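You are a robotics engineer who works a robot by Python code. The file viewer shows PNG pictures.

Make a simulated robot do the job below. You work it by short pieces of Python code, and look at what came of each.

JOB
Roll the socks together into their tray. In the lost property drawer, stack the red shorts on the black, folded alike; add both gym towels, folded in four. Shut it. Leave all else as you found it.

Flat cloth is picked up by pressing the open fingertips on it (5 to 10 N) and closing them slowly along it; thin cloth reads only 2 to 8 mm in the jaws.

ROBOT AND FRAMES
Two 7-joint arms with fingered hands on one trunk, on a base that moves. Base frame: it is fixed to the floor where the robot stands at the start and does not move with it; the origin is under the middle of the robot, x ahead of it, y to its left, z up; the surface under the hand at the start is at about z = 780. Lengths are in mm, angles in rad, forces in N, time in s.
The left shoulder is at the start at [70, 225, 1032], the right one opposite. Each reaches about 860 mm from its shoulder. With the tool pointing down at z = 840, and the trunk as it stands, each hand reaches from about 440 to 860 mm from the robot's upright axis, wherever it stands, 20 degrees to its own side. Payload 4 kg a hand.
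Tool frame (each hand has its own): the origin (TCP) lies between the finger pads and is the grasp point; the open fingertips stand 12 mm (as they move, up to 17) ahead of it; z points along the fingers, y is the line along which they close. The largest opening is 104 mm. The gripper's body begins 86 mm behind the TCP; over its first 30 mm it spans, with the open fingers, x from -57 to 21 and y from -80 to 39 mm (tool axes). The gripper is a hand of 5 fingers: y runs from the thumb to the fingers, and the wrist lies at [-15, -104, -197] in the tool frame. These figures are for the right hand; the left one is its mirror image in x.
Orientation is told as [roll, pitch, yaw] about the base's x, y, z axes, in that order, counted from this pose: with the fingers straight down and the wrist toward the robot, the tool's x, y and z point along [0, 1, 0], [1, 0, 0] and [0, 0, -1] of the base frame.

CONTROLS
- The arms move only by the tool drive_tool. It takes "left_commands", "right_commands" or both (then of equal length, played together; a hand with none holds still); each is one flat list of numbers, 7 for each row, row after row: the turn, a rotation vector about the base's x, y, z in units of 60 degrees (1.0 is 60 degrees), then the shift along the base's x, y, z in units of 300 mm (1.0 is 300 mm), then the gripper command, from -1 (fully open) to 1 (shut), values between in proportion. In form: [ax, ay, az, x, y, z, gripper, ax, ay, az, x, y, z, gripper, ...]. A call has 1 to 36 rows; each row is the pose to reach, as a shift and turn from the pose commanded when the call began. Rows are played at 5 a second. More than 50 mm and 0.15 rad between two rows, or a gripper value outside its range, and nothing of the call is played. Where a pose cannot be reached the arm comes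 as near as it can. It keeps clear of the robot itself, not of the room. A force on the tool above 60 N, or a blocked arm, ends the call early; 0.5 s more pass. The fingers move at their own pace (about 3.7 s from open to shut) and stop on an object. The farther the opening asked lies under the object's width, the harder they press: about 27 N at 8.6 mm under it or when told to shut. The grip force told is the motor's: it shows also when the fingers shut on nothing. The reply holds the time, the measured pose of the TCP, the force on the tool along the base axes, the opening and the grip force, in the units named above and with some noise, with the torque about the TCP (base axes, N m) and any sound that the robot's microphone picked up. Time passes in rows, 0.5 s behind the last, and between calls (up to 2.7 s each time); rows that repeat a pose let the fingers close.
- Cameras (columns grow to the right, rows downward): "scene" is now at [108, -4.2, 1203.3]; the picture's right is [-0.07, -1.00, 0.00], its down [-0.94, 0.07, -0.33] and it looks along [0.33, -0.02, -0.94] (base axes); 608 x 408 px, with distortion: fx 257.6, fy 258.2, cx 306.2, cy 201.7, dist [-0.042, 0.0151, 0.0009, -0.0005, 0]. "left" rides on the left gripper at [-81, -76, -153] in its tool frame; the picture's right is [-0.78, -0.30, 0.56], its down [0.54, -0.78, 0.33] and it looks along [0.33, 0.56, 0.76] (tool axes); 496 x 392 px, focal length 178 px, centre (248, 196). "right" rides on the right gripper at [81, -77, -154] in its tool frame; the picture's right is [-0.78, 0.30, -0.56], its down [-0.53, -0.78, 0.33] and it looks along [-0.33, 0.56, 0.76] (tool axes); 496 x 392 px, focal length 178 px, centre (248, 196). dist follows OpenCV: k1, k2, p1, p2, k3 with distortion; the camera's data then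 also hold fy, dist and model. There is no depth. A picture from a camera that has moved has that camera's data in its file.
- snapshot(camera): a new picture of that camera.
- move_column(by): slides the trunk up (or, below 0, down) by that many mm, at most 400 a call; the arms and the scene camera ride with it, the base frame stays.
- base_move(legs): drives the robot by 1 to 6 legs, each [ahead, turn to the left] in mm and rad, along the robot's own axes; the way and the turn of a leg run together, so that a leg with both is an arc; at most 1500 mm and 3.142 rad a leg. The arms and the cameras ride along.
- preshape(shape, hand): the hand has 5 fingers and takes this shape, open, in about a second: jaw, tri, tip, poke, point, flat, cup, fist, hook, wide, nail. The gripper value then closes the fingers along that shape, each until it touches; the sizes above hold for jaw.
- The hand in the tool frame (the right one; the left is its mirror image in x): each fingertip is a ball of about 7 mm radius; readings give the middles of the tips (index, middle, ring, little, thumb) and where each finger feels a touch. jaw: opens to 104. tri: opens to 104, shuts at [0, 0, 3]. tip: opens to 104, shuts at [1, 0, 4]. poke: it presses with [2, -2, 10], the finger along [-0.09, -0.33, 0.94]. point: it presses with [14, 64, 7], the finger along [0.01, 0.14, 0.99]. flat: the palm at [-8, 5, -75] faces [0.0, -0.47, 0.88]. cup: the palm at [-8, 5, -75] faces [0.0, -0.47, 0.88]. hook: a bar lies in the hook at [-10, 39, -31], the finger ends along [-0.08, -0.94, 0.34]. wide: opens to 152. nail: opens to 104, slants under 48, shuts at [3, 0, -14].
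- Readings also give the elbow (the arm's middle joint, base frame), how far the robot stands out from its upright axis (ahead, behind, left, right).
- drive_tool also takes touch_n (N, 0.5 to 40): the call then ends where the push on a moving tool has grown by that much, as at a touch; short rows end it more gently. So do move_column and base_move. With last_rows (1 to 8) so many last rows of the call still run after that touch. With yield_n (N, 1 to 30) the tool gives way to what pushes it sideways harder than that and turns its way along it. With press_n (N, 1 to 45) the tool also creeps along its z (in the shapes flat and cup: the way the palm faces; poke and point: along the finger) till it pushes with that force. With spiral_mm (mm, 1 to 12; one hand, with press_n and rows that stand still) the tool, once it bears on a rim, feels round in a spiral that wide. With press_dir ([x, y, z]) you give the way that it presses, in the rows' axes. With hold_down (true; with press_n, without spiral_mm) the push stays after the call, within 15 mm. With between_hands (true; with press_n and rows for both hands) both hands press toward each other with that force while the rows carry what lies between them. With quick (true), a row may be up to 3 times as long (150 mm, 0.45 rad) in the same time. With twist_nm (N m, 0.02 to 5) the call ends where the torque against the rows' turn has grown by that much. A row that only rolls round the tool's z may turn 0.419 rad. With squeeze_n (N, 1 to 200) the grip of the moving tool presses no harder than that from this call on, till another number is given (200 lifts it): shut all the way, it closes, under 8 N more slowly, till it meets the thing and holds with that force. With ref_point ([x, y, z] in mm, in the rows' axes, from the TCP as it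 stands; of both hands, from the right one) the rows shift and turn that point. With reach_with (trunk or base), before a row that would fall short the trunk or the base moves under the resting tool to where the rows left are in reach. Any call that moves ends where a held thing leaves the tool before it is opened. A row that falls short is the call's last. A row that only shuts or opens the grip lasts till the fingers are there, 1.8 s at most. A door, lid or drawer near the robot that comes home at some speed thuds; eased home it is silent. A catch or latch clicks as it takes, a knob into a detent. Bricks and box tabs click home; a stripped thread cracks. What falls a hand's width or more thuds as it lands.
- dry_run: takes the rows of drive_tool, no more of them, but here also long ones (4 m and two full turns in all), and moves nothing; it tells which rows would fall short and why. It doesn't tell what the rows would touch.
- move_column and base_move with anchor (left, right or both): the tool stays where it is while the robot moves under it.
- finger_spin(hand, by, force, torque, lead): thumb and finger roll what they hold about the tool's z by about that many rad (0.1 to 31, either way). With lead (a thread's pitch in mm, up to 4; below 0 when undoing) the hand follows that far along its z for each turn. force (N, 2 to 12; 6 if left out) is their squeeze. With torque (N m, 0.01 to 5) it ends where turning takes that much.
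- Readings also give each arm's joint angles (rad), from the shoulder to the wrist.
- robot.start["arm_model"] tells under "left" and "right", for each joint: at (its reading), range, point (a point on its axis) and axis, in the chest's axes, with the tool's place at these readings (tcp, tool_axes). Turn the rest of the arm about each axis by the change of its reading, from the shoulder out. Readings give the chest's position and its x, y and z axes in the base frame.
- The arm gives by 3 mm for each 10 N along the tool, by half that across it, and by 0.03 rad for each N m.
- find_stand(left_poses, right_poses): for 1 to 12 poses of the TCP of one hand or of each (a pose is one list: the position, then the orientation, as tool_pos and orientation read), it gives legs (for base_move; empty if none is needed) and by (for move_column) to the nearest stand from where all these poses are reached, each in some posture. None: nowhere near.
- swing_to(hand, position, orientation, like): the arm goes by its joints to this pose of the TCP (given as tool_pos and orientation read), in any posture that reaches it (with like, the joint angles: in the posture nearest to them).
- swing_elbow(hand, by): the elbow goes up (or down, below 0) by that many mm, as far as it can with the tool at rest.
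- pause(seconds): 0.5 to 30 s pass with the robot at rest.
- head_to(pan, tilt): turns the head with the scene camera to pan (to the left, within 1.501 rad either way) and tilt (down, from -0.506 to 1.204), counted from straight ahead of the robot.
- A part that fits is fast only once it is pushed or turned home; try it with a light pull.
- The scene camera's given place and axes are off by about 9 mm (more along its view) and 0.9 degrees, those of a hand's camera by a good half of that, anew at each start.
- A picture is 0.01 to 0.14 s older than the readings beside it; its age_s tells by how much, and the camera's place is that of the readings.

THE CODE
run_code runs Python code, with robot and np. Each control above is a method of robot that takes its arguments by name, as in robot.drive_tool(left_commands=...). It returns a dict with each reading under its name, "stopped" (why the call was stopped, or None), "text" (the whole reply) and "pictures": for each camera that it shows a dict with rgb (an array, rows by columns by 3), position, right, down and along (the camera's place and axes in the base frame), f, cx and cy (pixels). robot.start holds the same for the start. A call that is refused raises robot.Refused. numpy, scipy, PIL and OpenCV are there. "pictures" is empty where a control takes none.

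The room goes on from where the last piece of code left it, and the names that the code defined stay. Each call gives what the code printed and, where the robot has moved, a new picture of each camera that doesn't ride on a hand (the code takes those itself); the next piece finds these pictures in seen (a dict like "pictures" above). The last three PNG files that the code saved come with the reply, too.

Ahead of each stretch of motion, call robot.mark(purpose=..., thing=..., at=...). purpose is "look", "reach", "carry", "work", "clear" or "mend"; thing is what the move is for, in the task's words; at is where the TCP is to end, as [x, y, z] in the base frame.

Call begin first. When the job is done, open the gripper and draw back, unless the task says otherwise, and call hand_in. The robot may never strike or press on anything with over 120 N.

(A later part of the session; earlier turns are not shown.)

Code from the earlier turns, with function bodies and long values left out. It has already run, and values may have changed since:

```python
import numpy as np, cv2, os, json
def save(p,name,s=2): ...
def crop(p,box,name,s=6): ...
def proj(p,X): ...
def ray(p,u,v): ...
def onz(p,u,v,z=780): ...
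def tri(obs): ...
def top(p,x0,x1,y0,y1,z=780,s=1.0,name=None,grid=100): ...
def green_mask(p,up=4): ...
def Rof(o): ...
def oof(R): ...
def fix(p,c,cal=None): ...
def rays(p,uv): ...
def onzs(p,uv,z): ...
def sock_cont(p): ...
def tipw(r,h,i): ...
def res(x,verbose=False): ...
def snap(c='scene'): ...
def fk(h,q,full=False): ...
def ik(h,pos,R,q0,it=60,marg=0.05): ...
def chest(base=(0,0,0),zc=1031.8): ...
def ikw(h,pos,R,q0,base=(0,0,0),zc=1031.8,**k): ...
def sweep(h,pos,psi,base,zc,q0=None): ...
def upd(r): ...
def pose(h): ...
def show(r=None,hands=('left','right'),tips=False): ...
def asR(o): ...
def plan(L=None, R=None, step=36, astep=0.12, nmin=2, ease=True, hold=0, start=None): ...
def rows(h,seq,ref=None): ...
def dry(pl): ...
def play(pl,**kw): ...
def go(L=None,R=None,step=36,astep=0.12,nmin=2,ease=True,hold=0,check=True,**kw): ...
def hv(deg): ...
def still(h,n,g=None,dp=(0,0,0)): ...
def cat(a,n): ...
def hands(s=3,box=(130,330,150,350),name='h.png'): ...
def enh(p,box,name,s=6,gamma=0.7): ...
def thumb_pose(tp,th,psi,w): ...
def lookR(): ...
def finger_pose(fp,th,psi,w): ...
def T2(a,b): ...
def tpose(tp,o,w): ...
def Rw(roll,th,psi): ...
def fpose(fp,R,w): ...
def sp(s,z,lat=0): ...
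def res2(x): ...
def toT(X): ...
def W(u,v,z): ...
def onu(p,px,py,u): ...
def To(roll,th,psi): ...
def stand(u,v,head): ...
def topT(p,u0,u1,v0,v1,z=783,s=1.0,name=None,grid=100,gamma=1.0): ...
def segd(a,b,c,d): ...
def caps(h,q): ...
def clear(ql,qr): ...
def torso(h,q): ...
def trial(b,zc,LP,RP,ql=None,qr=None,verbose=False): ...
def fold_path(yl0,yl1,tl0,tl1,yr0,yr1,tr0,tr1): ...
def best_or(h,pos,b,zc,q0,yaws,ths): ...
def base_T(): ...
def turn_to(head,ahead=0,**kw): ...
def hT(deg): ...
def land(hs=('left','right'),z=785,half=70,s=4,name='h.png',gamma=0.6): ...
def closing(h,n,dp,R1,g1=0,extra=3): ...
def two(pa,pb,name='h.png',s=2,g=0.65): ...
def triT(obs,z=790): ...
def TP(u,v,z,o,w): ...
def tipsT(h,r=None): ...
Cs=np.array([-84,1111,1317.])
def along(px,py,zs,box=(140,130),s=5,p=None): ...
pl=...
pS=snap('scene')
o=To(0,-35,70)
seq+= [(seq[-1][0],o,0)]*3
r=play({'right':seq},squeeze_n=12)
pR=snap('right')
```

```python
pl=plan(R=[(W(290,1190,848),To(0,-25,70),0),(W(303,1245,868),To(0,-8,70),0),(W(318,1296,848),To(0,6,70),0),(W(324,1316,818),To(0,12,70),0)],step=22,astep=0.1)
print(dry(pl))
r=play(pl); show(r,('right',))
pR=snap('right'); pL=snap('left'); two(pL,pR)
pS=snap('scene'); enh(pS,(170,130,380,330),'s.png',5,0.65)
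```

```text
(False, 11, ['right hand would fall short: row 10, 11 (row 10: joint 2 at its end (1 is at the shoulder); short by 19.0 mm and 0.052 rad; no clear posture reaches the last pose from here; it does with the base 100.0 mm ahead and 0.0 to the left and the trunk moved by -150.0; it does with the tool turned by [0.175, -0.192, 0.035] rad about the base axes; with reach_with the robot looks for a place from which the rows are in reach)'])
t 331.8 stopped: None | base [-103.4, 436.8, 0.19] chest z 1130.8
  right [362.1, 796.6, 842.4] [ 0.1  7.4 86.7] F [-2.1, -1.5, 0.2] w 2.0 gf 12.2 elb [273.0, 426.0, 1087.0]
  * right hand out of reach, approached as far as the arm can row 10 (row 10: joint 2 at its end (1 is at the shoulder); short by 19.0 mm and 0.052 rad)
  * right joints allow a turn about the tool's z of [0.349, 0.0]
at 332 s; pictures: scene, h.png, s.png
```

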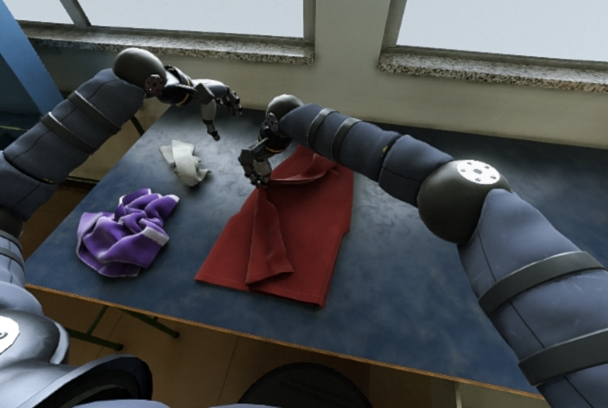

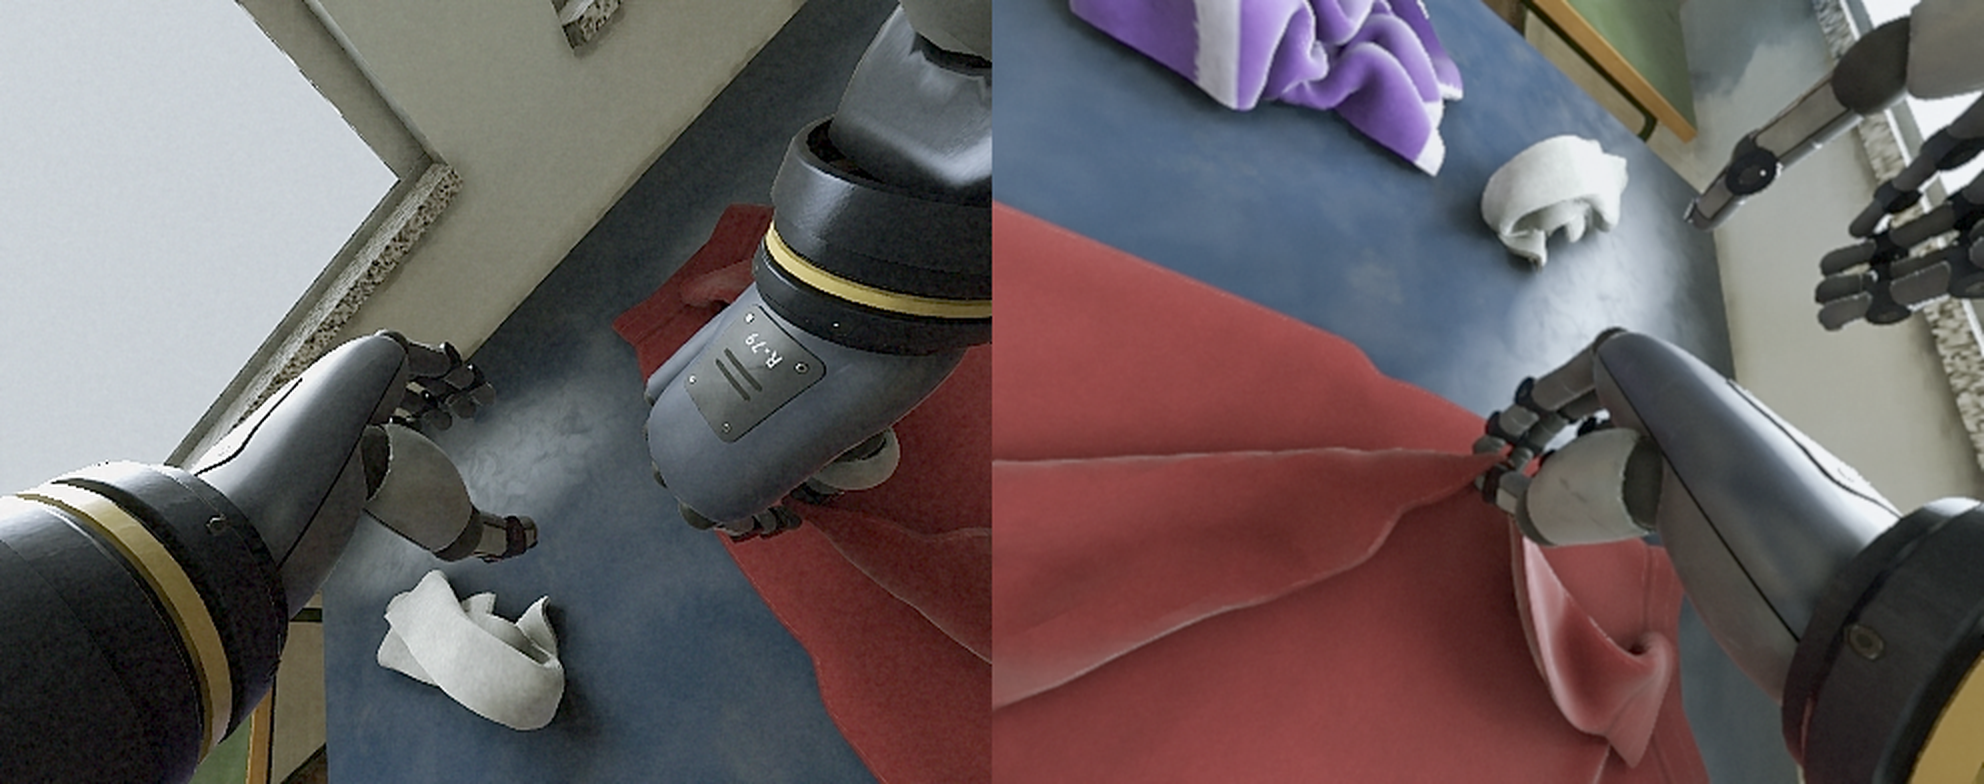

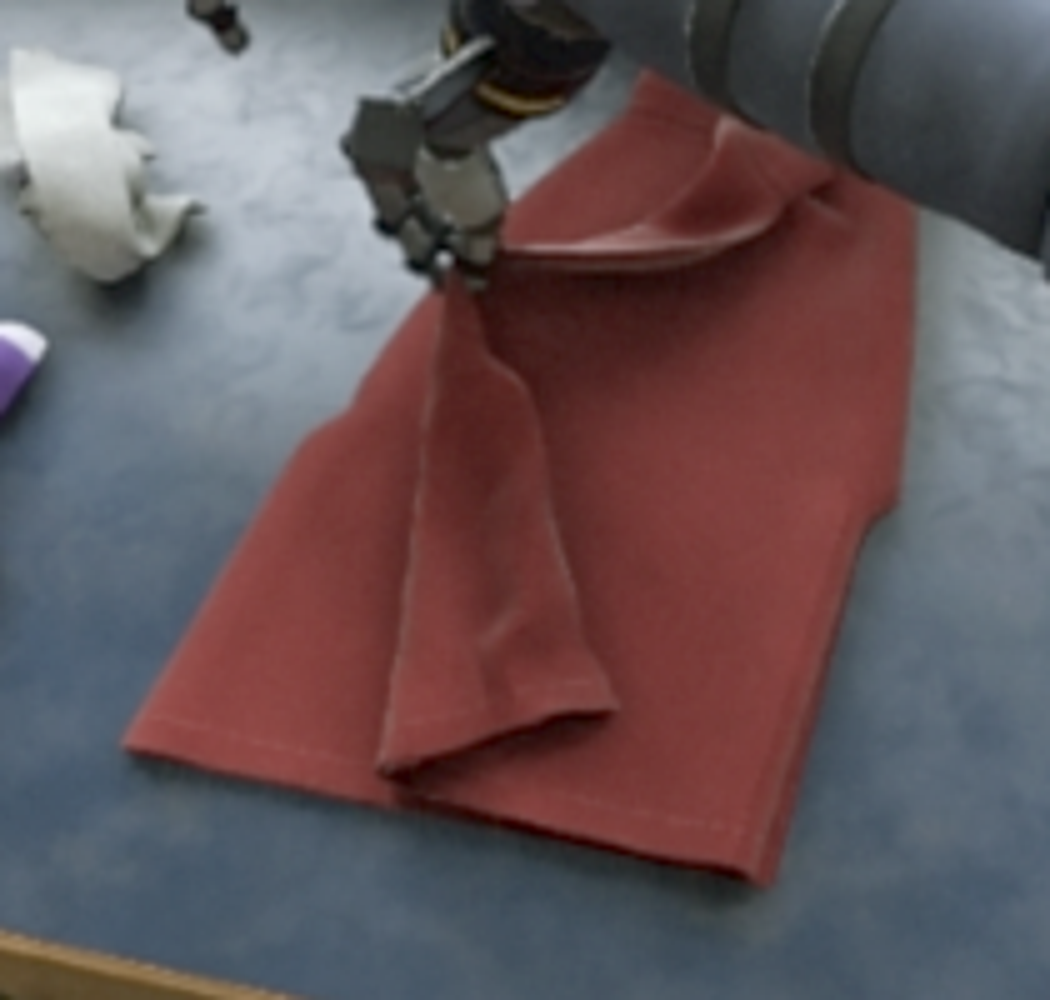

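```python
print(np.round(toT(pose('right')[0])))
pl=plan(R=[(W(326,1322,810),To(0,-12,66),0)],step=16,astep=0.08)
ok=dry(pl); print(ok)
if ok[0]:
    r=play(pl); show(r,('right',))
    pS=snap('scene'); enh(pS,(170,130,380,330),'s.png',5,0.65)
    pR=snap('right'); pL=snap('left'); two(pL,pR)
```

```text
[ 319. 1301.  842.]
(True, 6, ['every row is in reach'])
t 333.5 stopped: None | base [-103.4, 436.8, 0.19] chest z 1130.6
  right [361.5, 819.2, 809.9] [ -0.1 -12.   82.5] F [-1.1, -1.1, 1.2] w 2.0 gf 11.8 elb [289.0, 377.0, 1033.0]
  * right joints allow a turn about the tool's z of [0.0, 0.0]
at 334 s; pictures: scene, s.png, h.png
```

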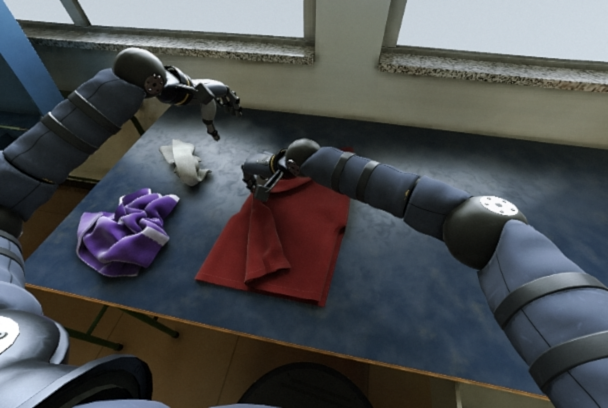

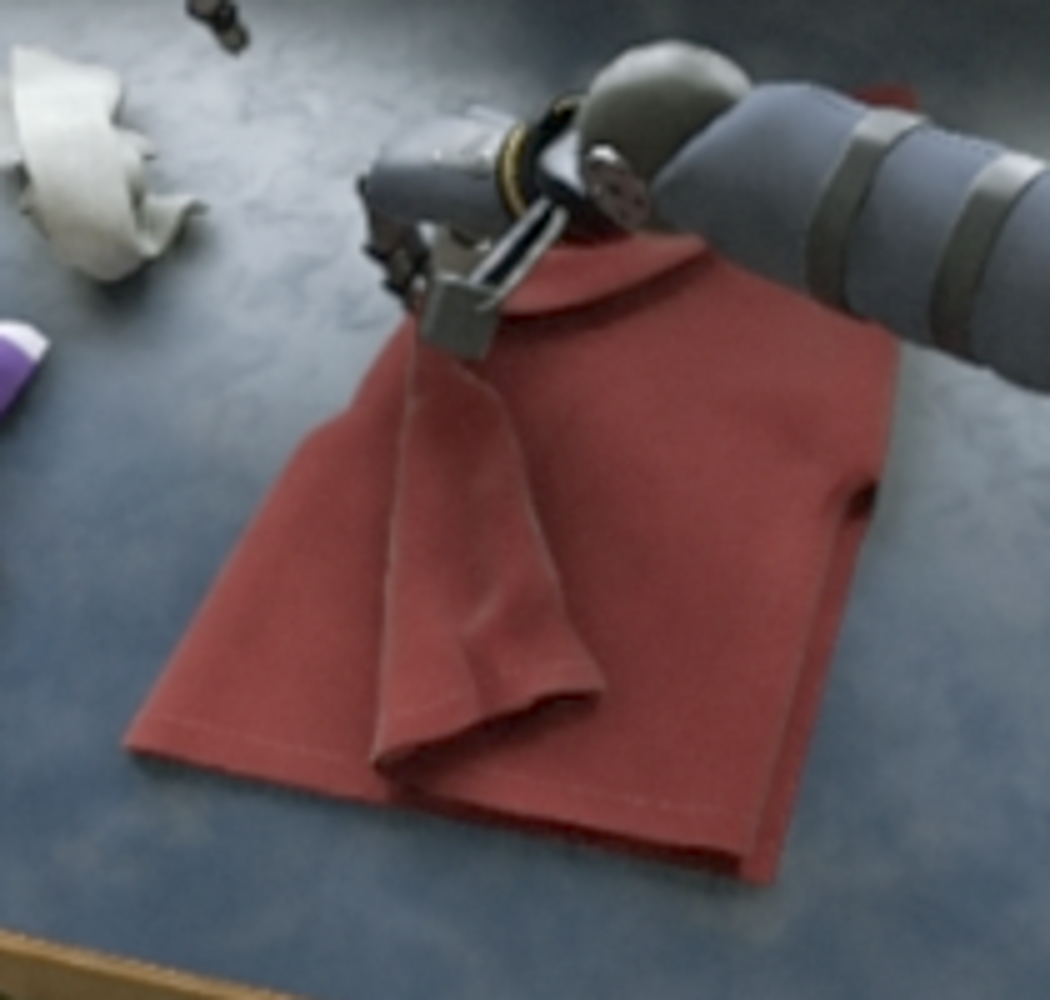

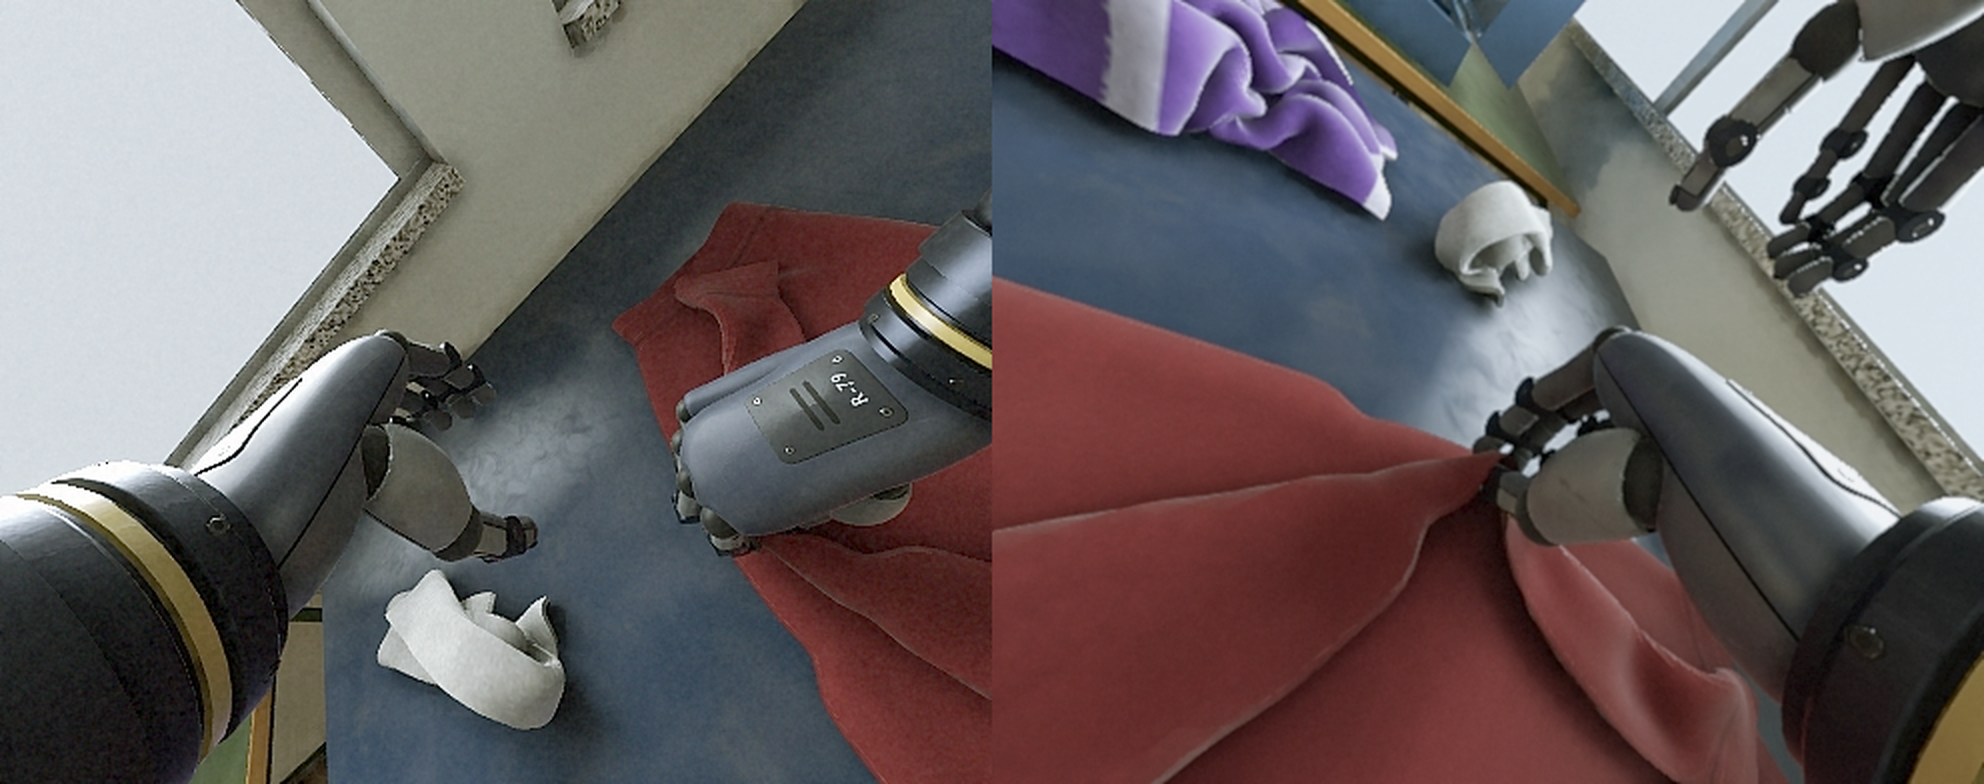

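```python
robot.mark(purpose="reach",thing="folded-in hem corner of the red shorts",at=[float(a) for a in TP(115,1120,850,To(0,-35,72),46)[0]])
o=To(0,-12,66)
r=play({'right':[(W(326,1321,811+1.5*i),o,34) for i in range(4)]})
pl=plan(R=[(W(320,1312,858),To(0,-15,66),46),TP(200,1180,875,To(0,-28,70),46),TP(118,1125,845,To(0,-35,72),46)],step=38,astep=0.12)
ok=dry(pl); print(ok)
r=play(pl); show(r,('right',))
pS=snap('scene'); pR=snap('right'); pL=snap('left')
topT(pS,0,650,950,1500,z=790,s=1.6,name='t.png',gamma=0.7)
topT(pL,200,650,1000,1400,z=790,s=2,name='t2.png',gamma=0.6)
enh(pR,(100,130,360,392),'h.png',4,0.65)
```

```text
(True, 10, ['every row is in reach'])
t 337.2 stopped: None | base [-103.4, 436.8, 0.19] chest z 1130.8
  right [219.5, 593.3, 864.6] [ -0.3 -34.8  88.7] F [1.0, 0.6, 1.9] w 45.5 gf 0.1 elb [251.0, 85.0, 964.0]
  * right joints allow a turn about the tool's z of [1.745, -2.443]
at 337 s; pictures: scene, t.png, t2.png, h.png
```

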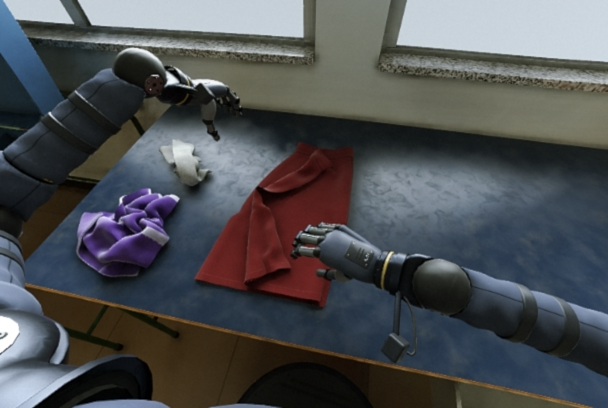

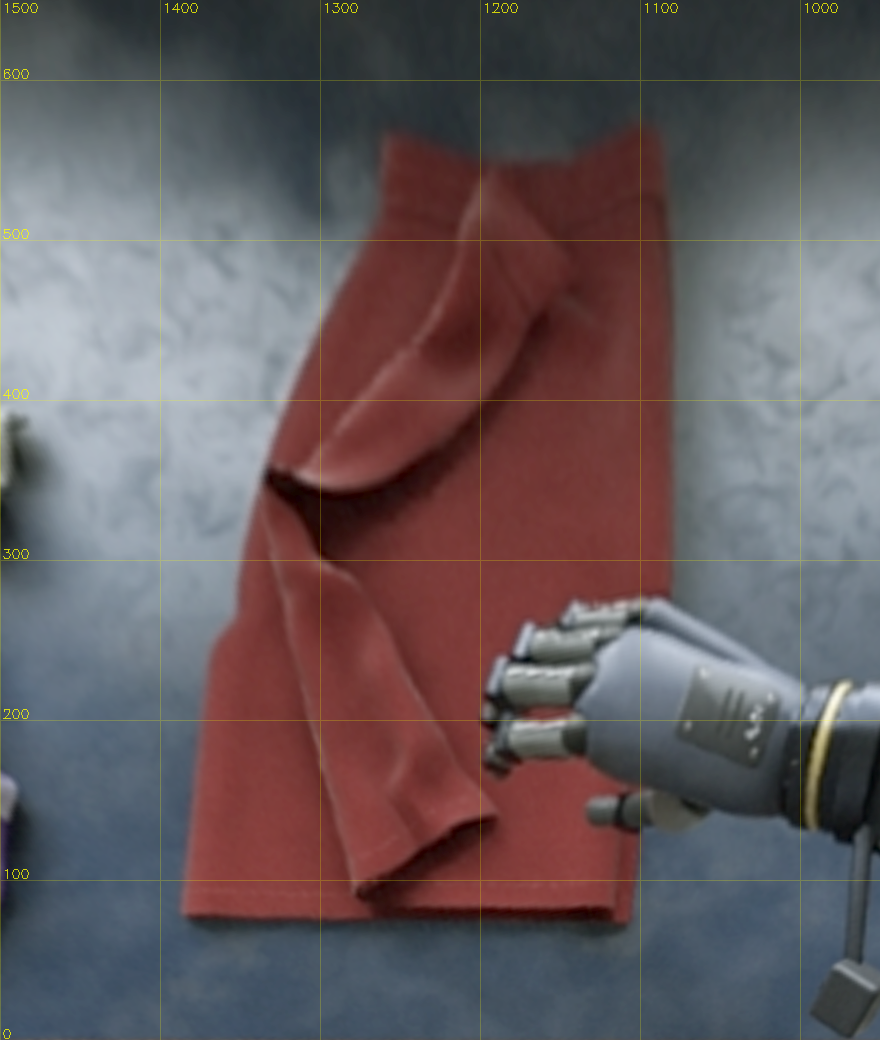

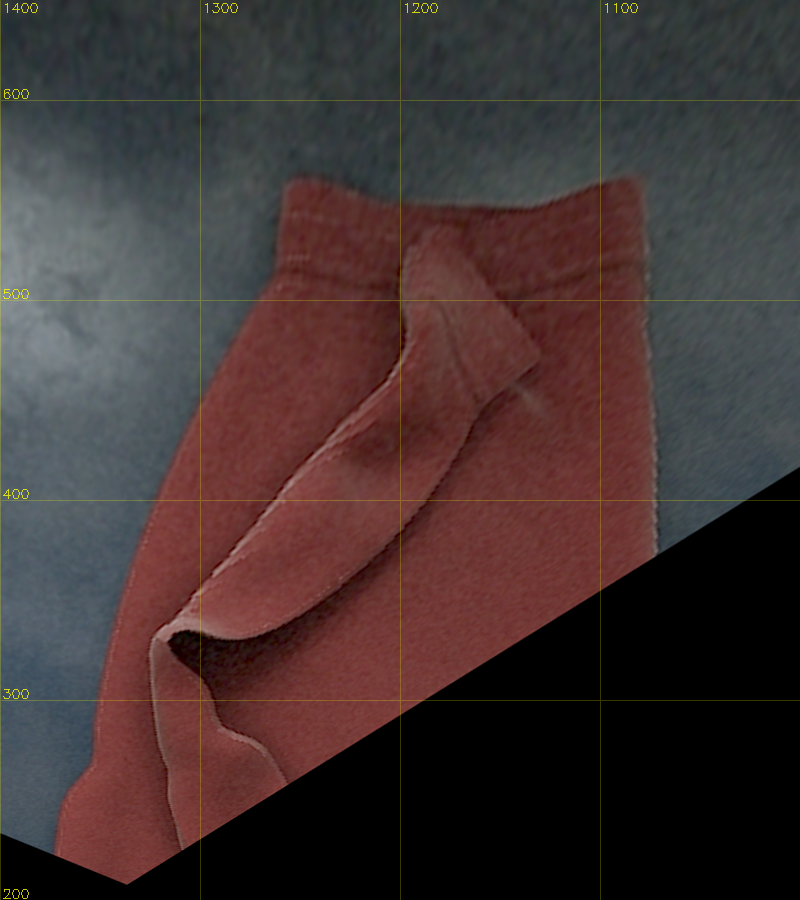

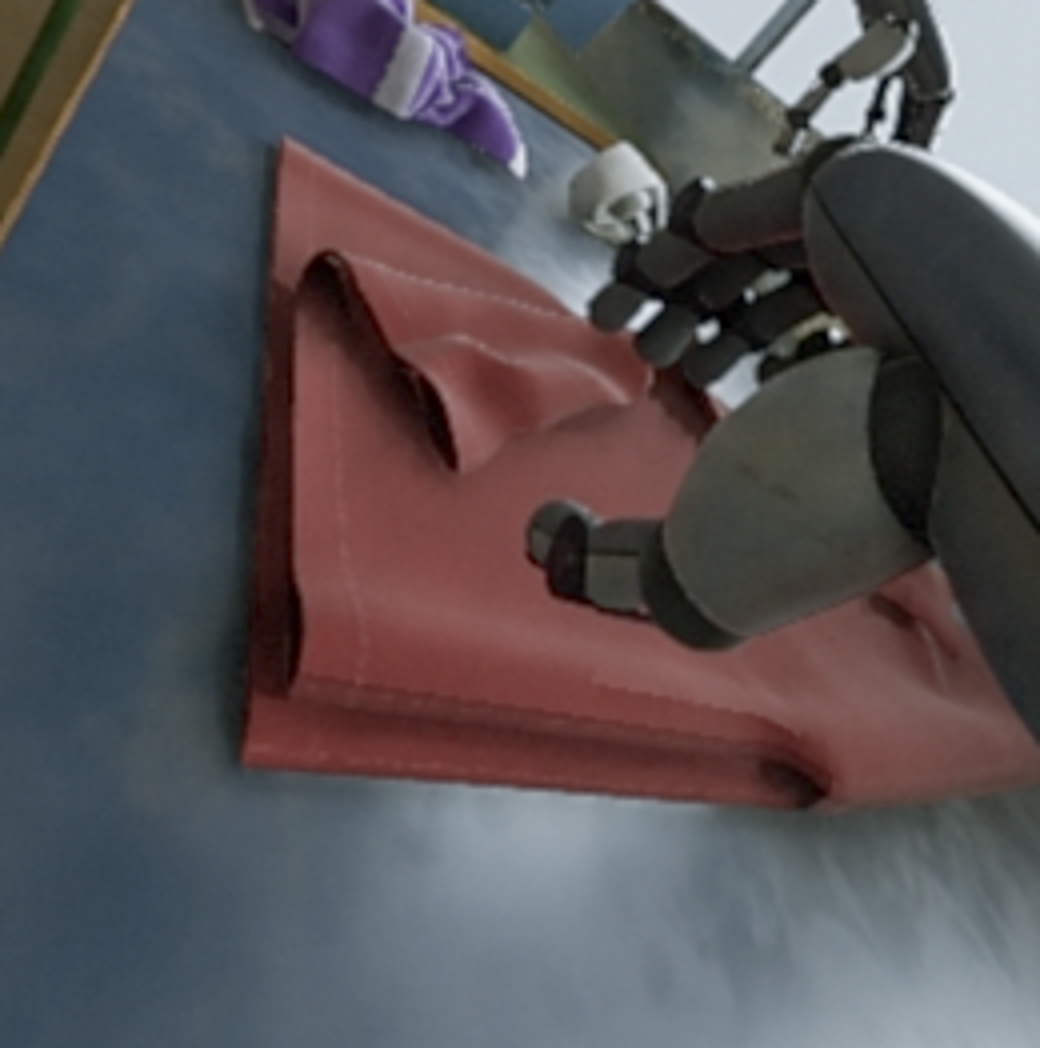

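```python
topT(pS,60,260,1120,1320,z=790,s=4,name='t.png',gamma=0.7,grid=20)
topT(pR,60,260,1120,1320,z=790,s=4,name='t2.png',gamma=0.7,grid=20)
print(np.round(toT(np.array(pR['position']))))
print(triT([(pS,478,1141),(pL,470,1130)]), triT([(pS,450,1170),(pL,445,1163)]), triT([(pS,545,1195),(pL,535,1185)]))
enh(pL,(300,90,496,330),'h.png',4,0.55)
```

```text
[   0. 1038.  949.]
(array([ 460.5, 1140.3,  805.7]), [0.5, 0.5]) (array([ 439.3, 1168.9,  800.4]), [0.1, 0.1]) (array([ 522.4, 1192.6,  807.1]), [1.5, 1.5])
at 337 s; pictures: t.png, t2.png, h.png
```

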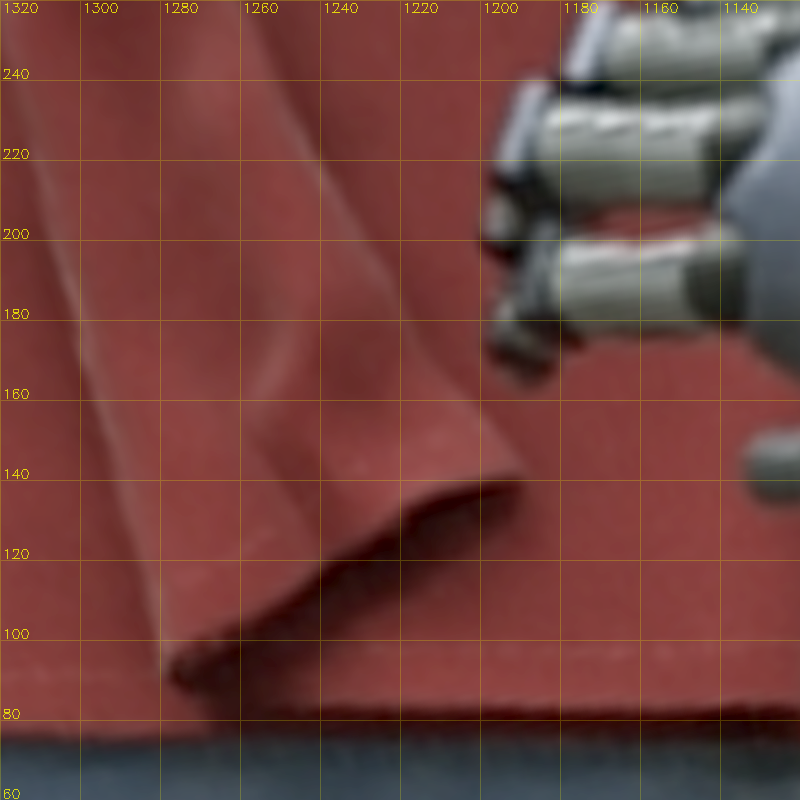

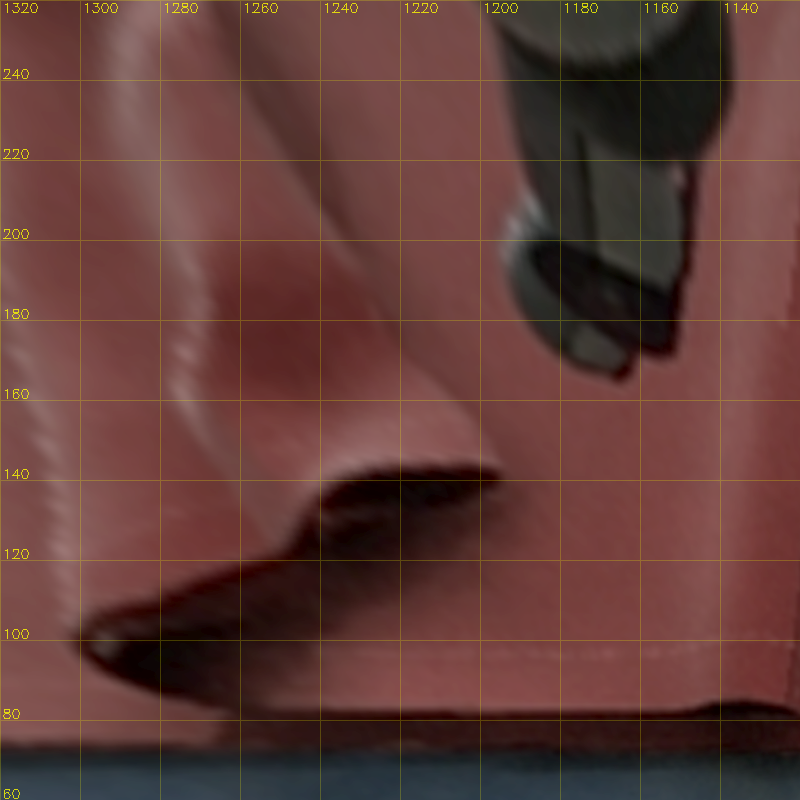

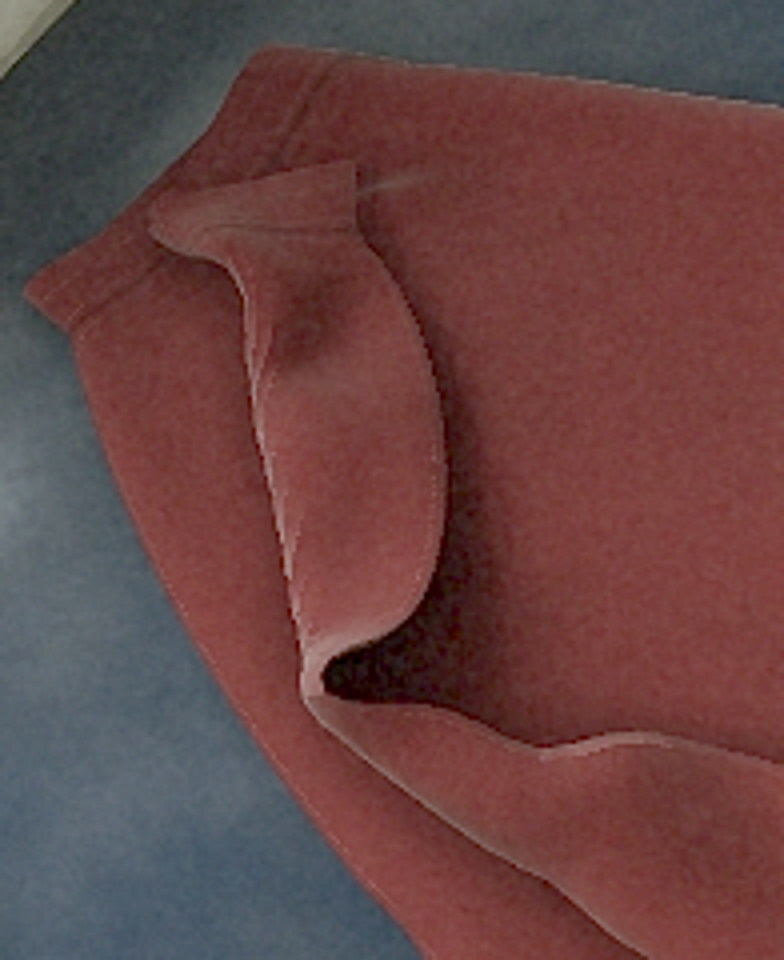

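```python
o=To(0,-6,85)
pl=plan(R=[TP(136,1165,825,To(0,-14,82),44),TP(141,1177,796.8,o,44)],step=24,astep=0.12)
ok=dry(pl); print(ok)
r=play(pl); show(r,('right',)); print(tipsT('right'))
pR=snap('right'); enh(pR,(170,150,330,310),'h.png',6,0.65)
```

```text
(True, 7, ['every row is in reach'])
t 339.0 stopped: None | base [-103.4, 436.8, 0.19] chest z 1129.9
  right [221.4, 655.9, 802.7] [  0.   -6.2 101.6] F [-1.1, -0.4, 2.0] w 44.4 gf 0.0 elb [330.0, 241.0, 1057.0]
  * right joints allow a turn about the tool's z of [2.618, -2.269]
[[141.1, 1235.5, 802.4], [157.6, 1234.0, 801.7], [173.5, 1233.9, 805.7], [189.9, 1232.3, 818.3], [141.1, 1176.4, 797.4]]
at 339 s; pictures: scene, h.png
```

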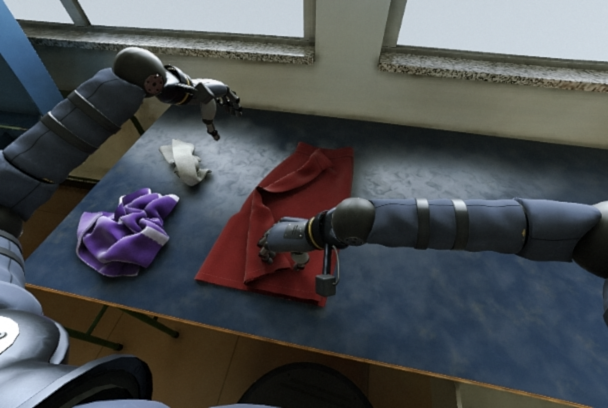

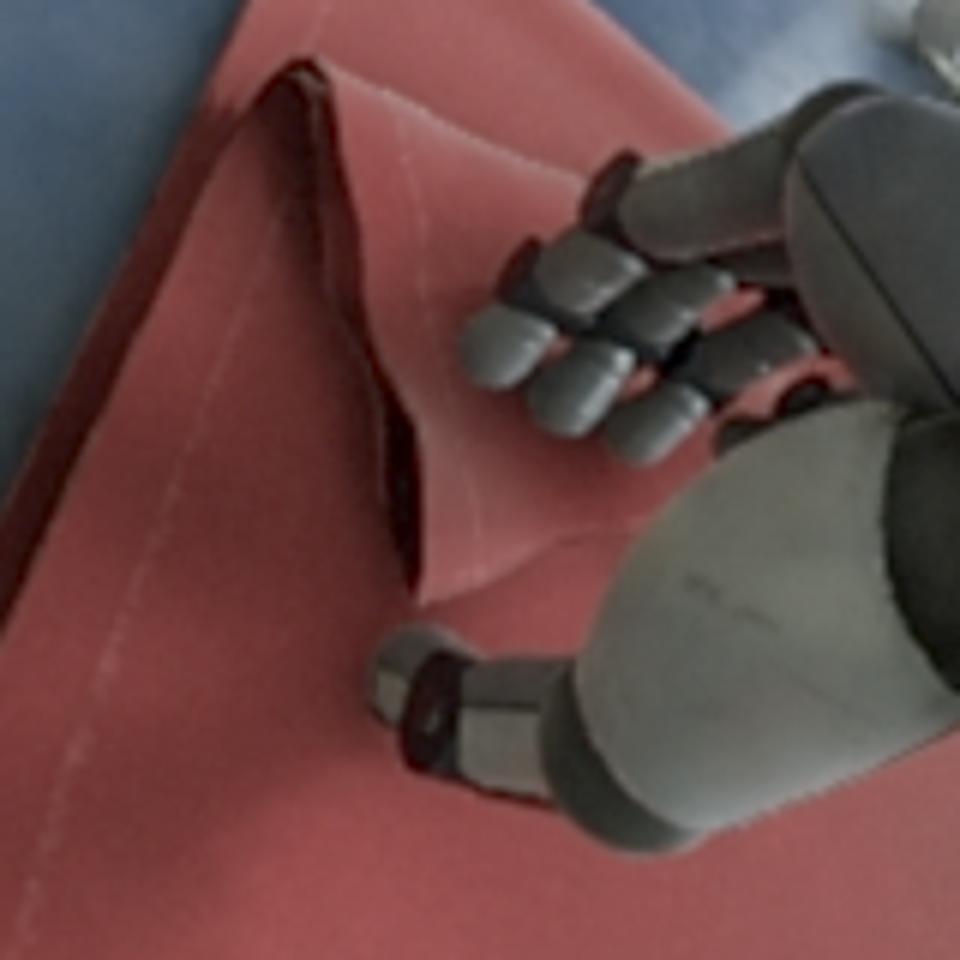

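```python
robot.mark(purpose="work",thing="turn the hem corner of the red shorts outward",at=[float(a) for a in W(92,1374,806)])
ws=np.linspace(40,5,9)
seq=[TP(141+3*(i+1)/9,1177+22*(i+1)/9,796.0,To(0,-5,85),w) for i,w in enumerate(ws)]
seq+=[(seq[-1][0],seq[-1][1],0)]*3
r=play({'right':seq},squeeze_n=12); show(r,('right',),tips=True); print(tipsT('right'))
pR=snap('right'); enh(pR,(170,150,330,310),'h.png',6,0.65)
```

```text
t 342.1 stopped: None | base [-103.3, 436.8, 0.19] chest z 1129.9
  right [220.1, 658.8, 799.0] [  0.2  -5.1 101.6] F [-0.5, -0.9, 1.4] w 7.8 gf 12.4 elb [329.0, 248.0, 1057.0]
    tips [[6.2, 10.4, 4.1], [-10.5, 9.6, 3.0], [-26.5, 5.2, -0.1], [-42.9, 8.3, -11.5], [1.2, -3.8, 0.0]] q [1.36, 0.201, -1.808, 1.824, 1.192, -0.628, 0.155]
  * left_mean force [-0.74, -1.74, 0.7]
  * right_mean force [-0.65, -0.95, 1.25]
  * right joints allow a turn about the tool's z of [2.443, -2.094]
[[138.8, 1220.3, 795.9], [155.3, 1218.0, 796.8], [170.9, 1211.9, 799.5], [187.4, 1212.6, 811.0], [142.5, 1205.4, 798.7]]
at 342 s; pictures: scene, h.png
```

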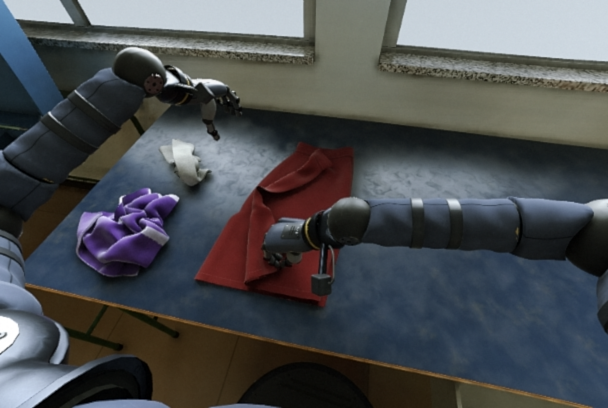

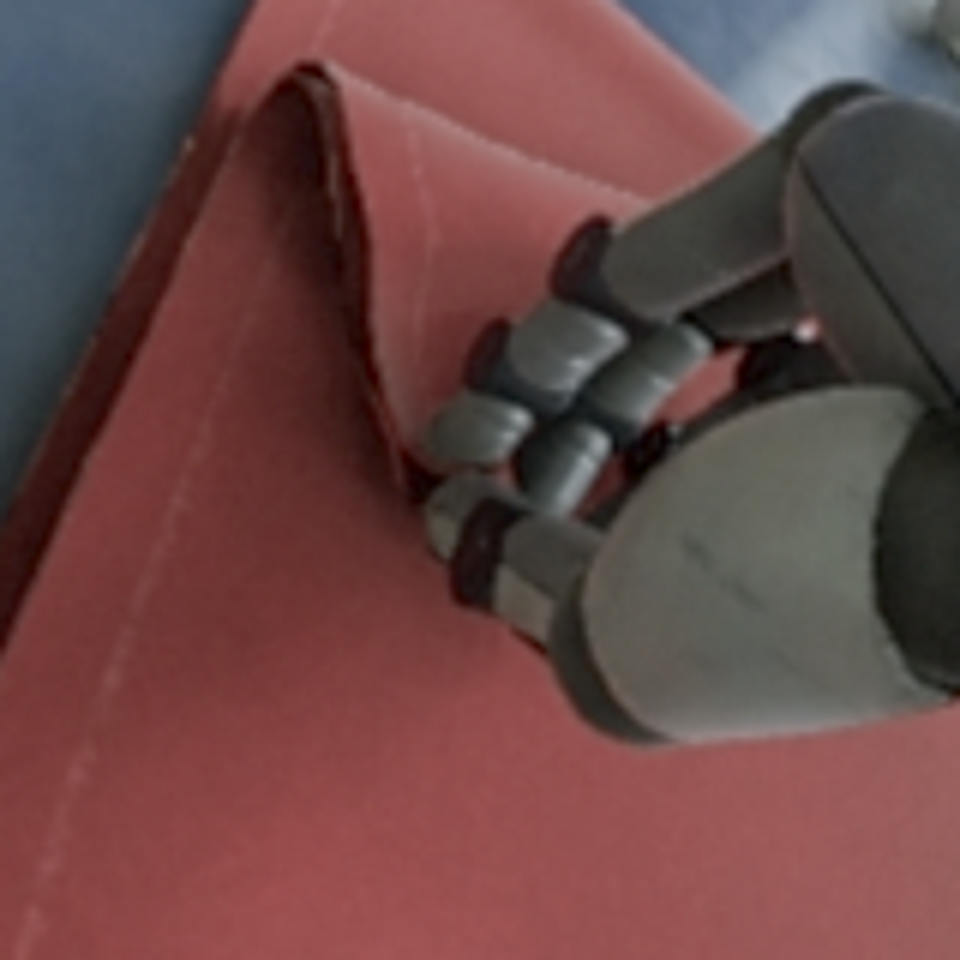

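```python
r=go(R=[(W(138,1219,824),To(0,-5,85),0)],step=9); show(r,('right',),tips=True)
pR=snap('right'); enh(pR,(170,150,330,310),'h.png',6,0.65)
```

```text
t 343.5 stopped: None | base [-103.4, 436.8, 0.19] chest z 1129.9
  right [211.3, 667.1, 824.1] [  0.2  -5.1 101.6] F [0.3, -0.8, -0.3] w 7.8 gf 11.7 elb [331.0, 256.0, 1068.0]
    tips [[5.6, 9.0, 3.0], [-10.5, 9.6, 3.0], [-26.5, 5.2, -0.1], [-42.9, 8.3, -11.5], [1.2, -3.8, 0.0]] q [1.393, 0.178, -1.77, 1.852, 1.203, -0.674, 0.202]
  * right joints allow a turn about the tool's z of [2.269, -2.094]
at 344 s; pictures: scene, h.png
```

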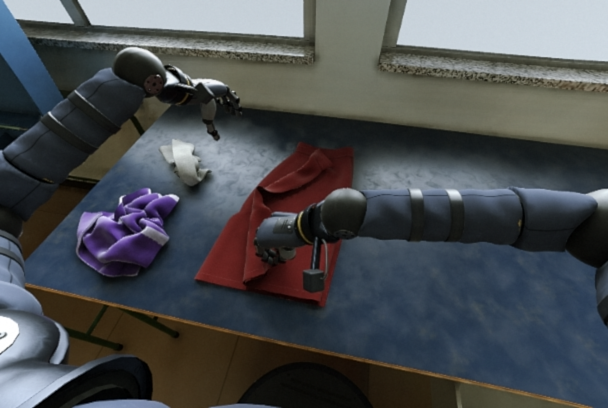

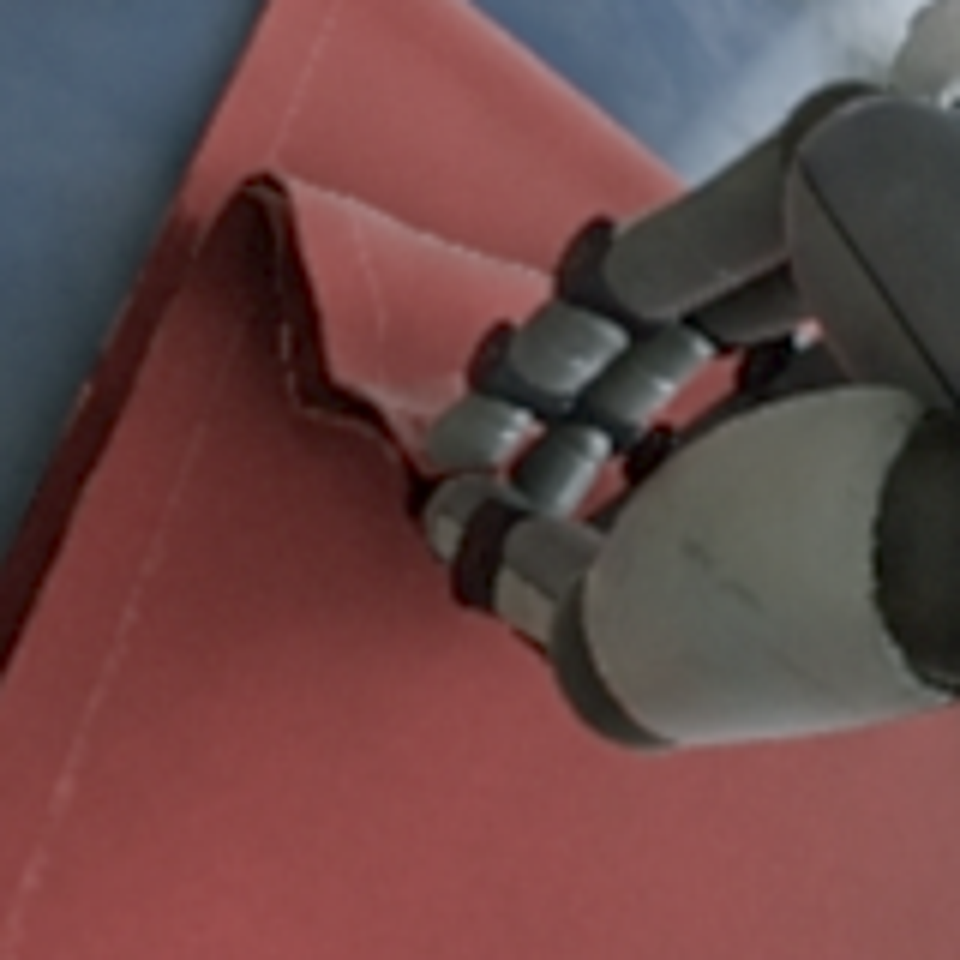

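```python
r=go(R=[(W(125,1252,856),To(0,-4,86),0),(W(108,1305,864),To(0,-2,88),0),(W(95,1356,838),To(0,0,90),0),(W(90,1380,806),To(0,0,90),0)],step=24); show(r,('right',))
pR=snap('right'); pL=snap('left'); two(pL,pR)
pS=snap('scene'); enh(pS,(170,130,380,330),'s.png',5,0.65)
```

```text
Traceback (most recent call last):
  File "code112", line 1, in <module>
    r=go(R=[(W(125,1252,856),To(0,-4,86),0),(W(108,1305,864),To(0,-2,88),0),(W(95,1356,838),To(0,0,90),0),(W(90,1380,806),To(0,0,90),0)],step=24); show(r,('right',))
  File "code9", line 71, in go
    if not ok: raise RuntimeError(str(tx))
               ^^^^^^^^^^^^^^^^^^^^^^^^^^^
RuntimeError: ["right hand would fall short: row 10 (row 10: the arm would meet the robot's body; short by 4.0 mm and 0.0 rad; the last pose is in reach with the trunk moved by -50.0 mm; with reach_with the robot looks for a place from which the rows are in reach)"]
at 344 s; pictures: scene
```

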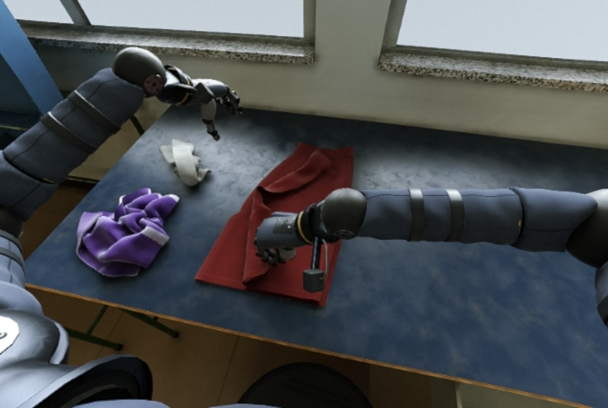

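```python
done=False
for pit,yaw in [(0,82),(-5,85),(5,80),(-8,90),(0,75),(-10,80)]:
    pl=plan(R=[(W(125,1252,856),To(0,-4,85),0),(W(108,1305,864),To(0,pit/2-2,(85+yaw)/2),0),(W(95,1356,838),To(0,pit,yaw),0),(W(90,1380,806),To(0,pit,yaw),0)],step=24)
    ok=dry(pl); print(pit,yaw,ok[0])
    if ok[0]: done=True; break
if done:
    r=play(pl); show(r,('right',))
    pR=snap('right'); pL=snap('left'); two(pL,pR)
    pS=snap('scene'); enh(pS,(170,130,380,330),'s.png',5,0.65)
```

```text
0 82 False
-5 85 True
t 346.0 stopped: None | base [-103.3, 436.8, 0.19] chest z 1131.6
  right [120.4, 806.8, 805.5] [ -0.5  -4.8 101.7] F [-0.1, -2.4, 2.0] w 7.0 gf 11.4 elb [258.0, 397.0, 992.0]
  * right joints allow a turn about the tool's z of [0.349, -0.349]
at 346 s; pictures: scene, h.png, s.png
```

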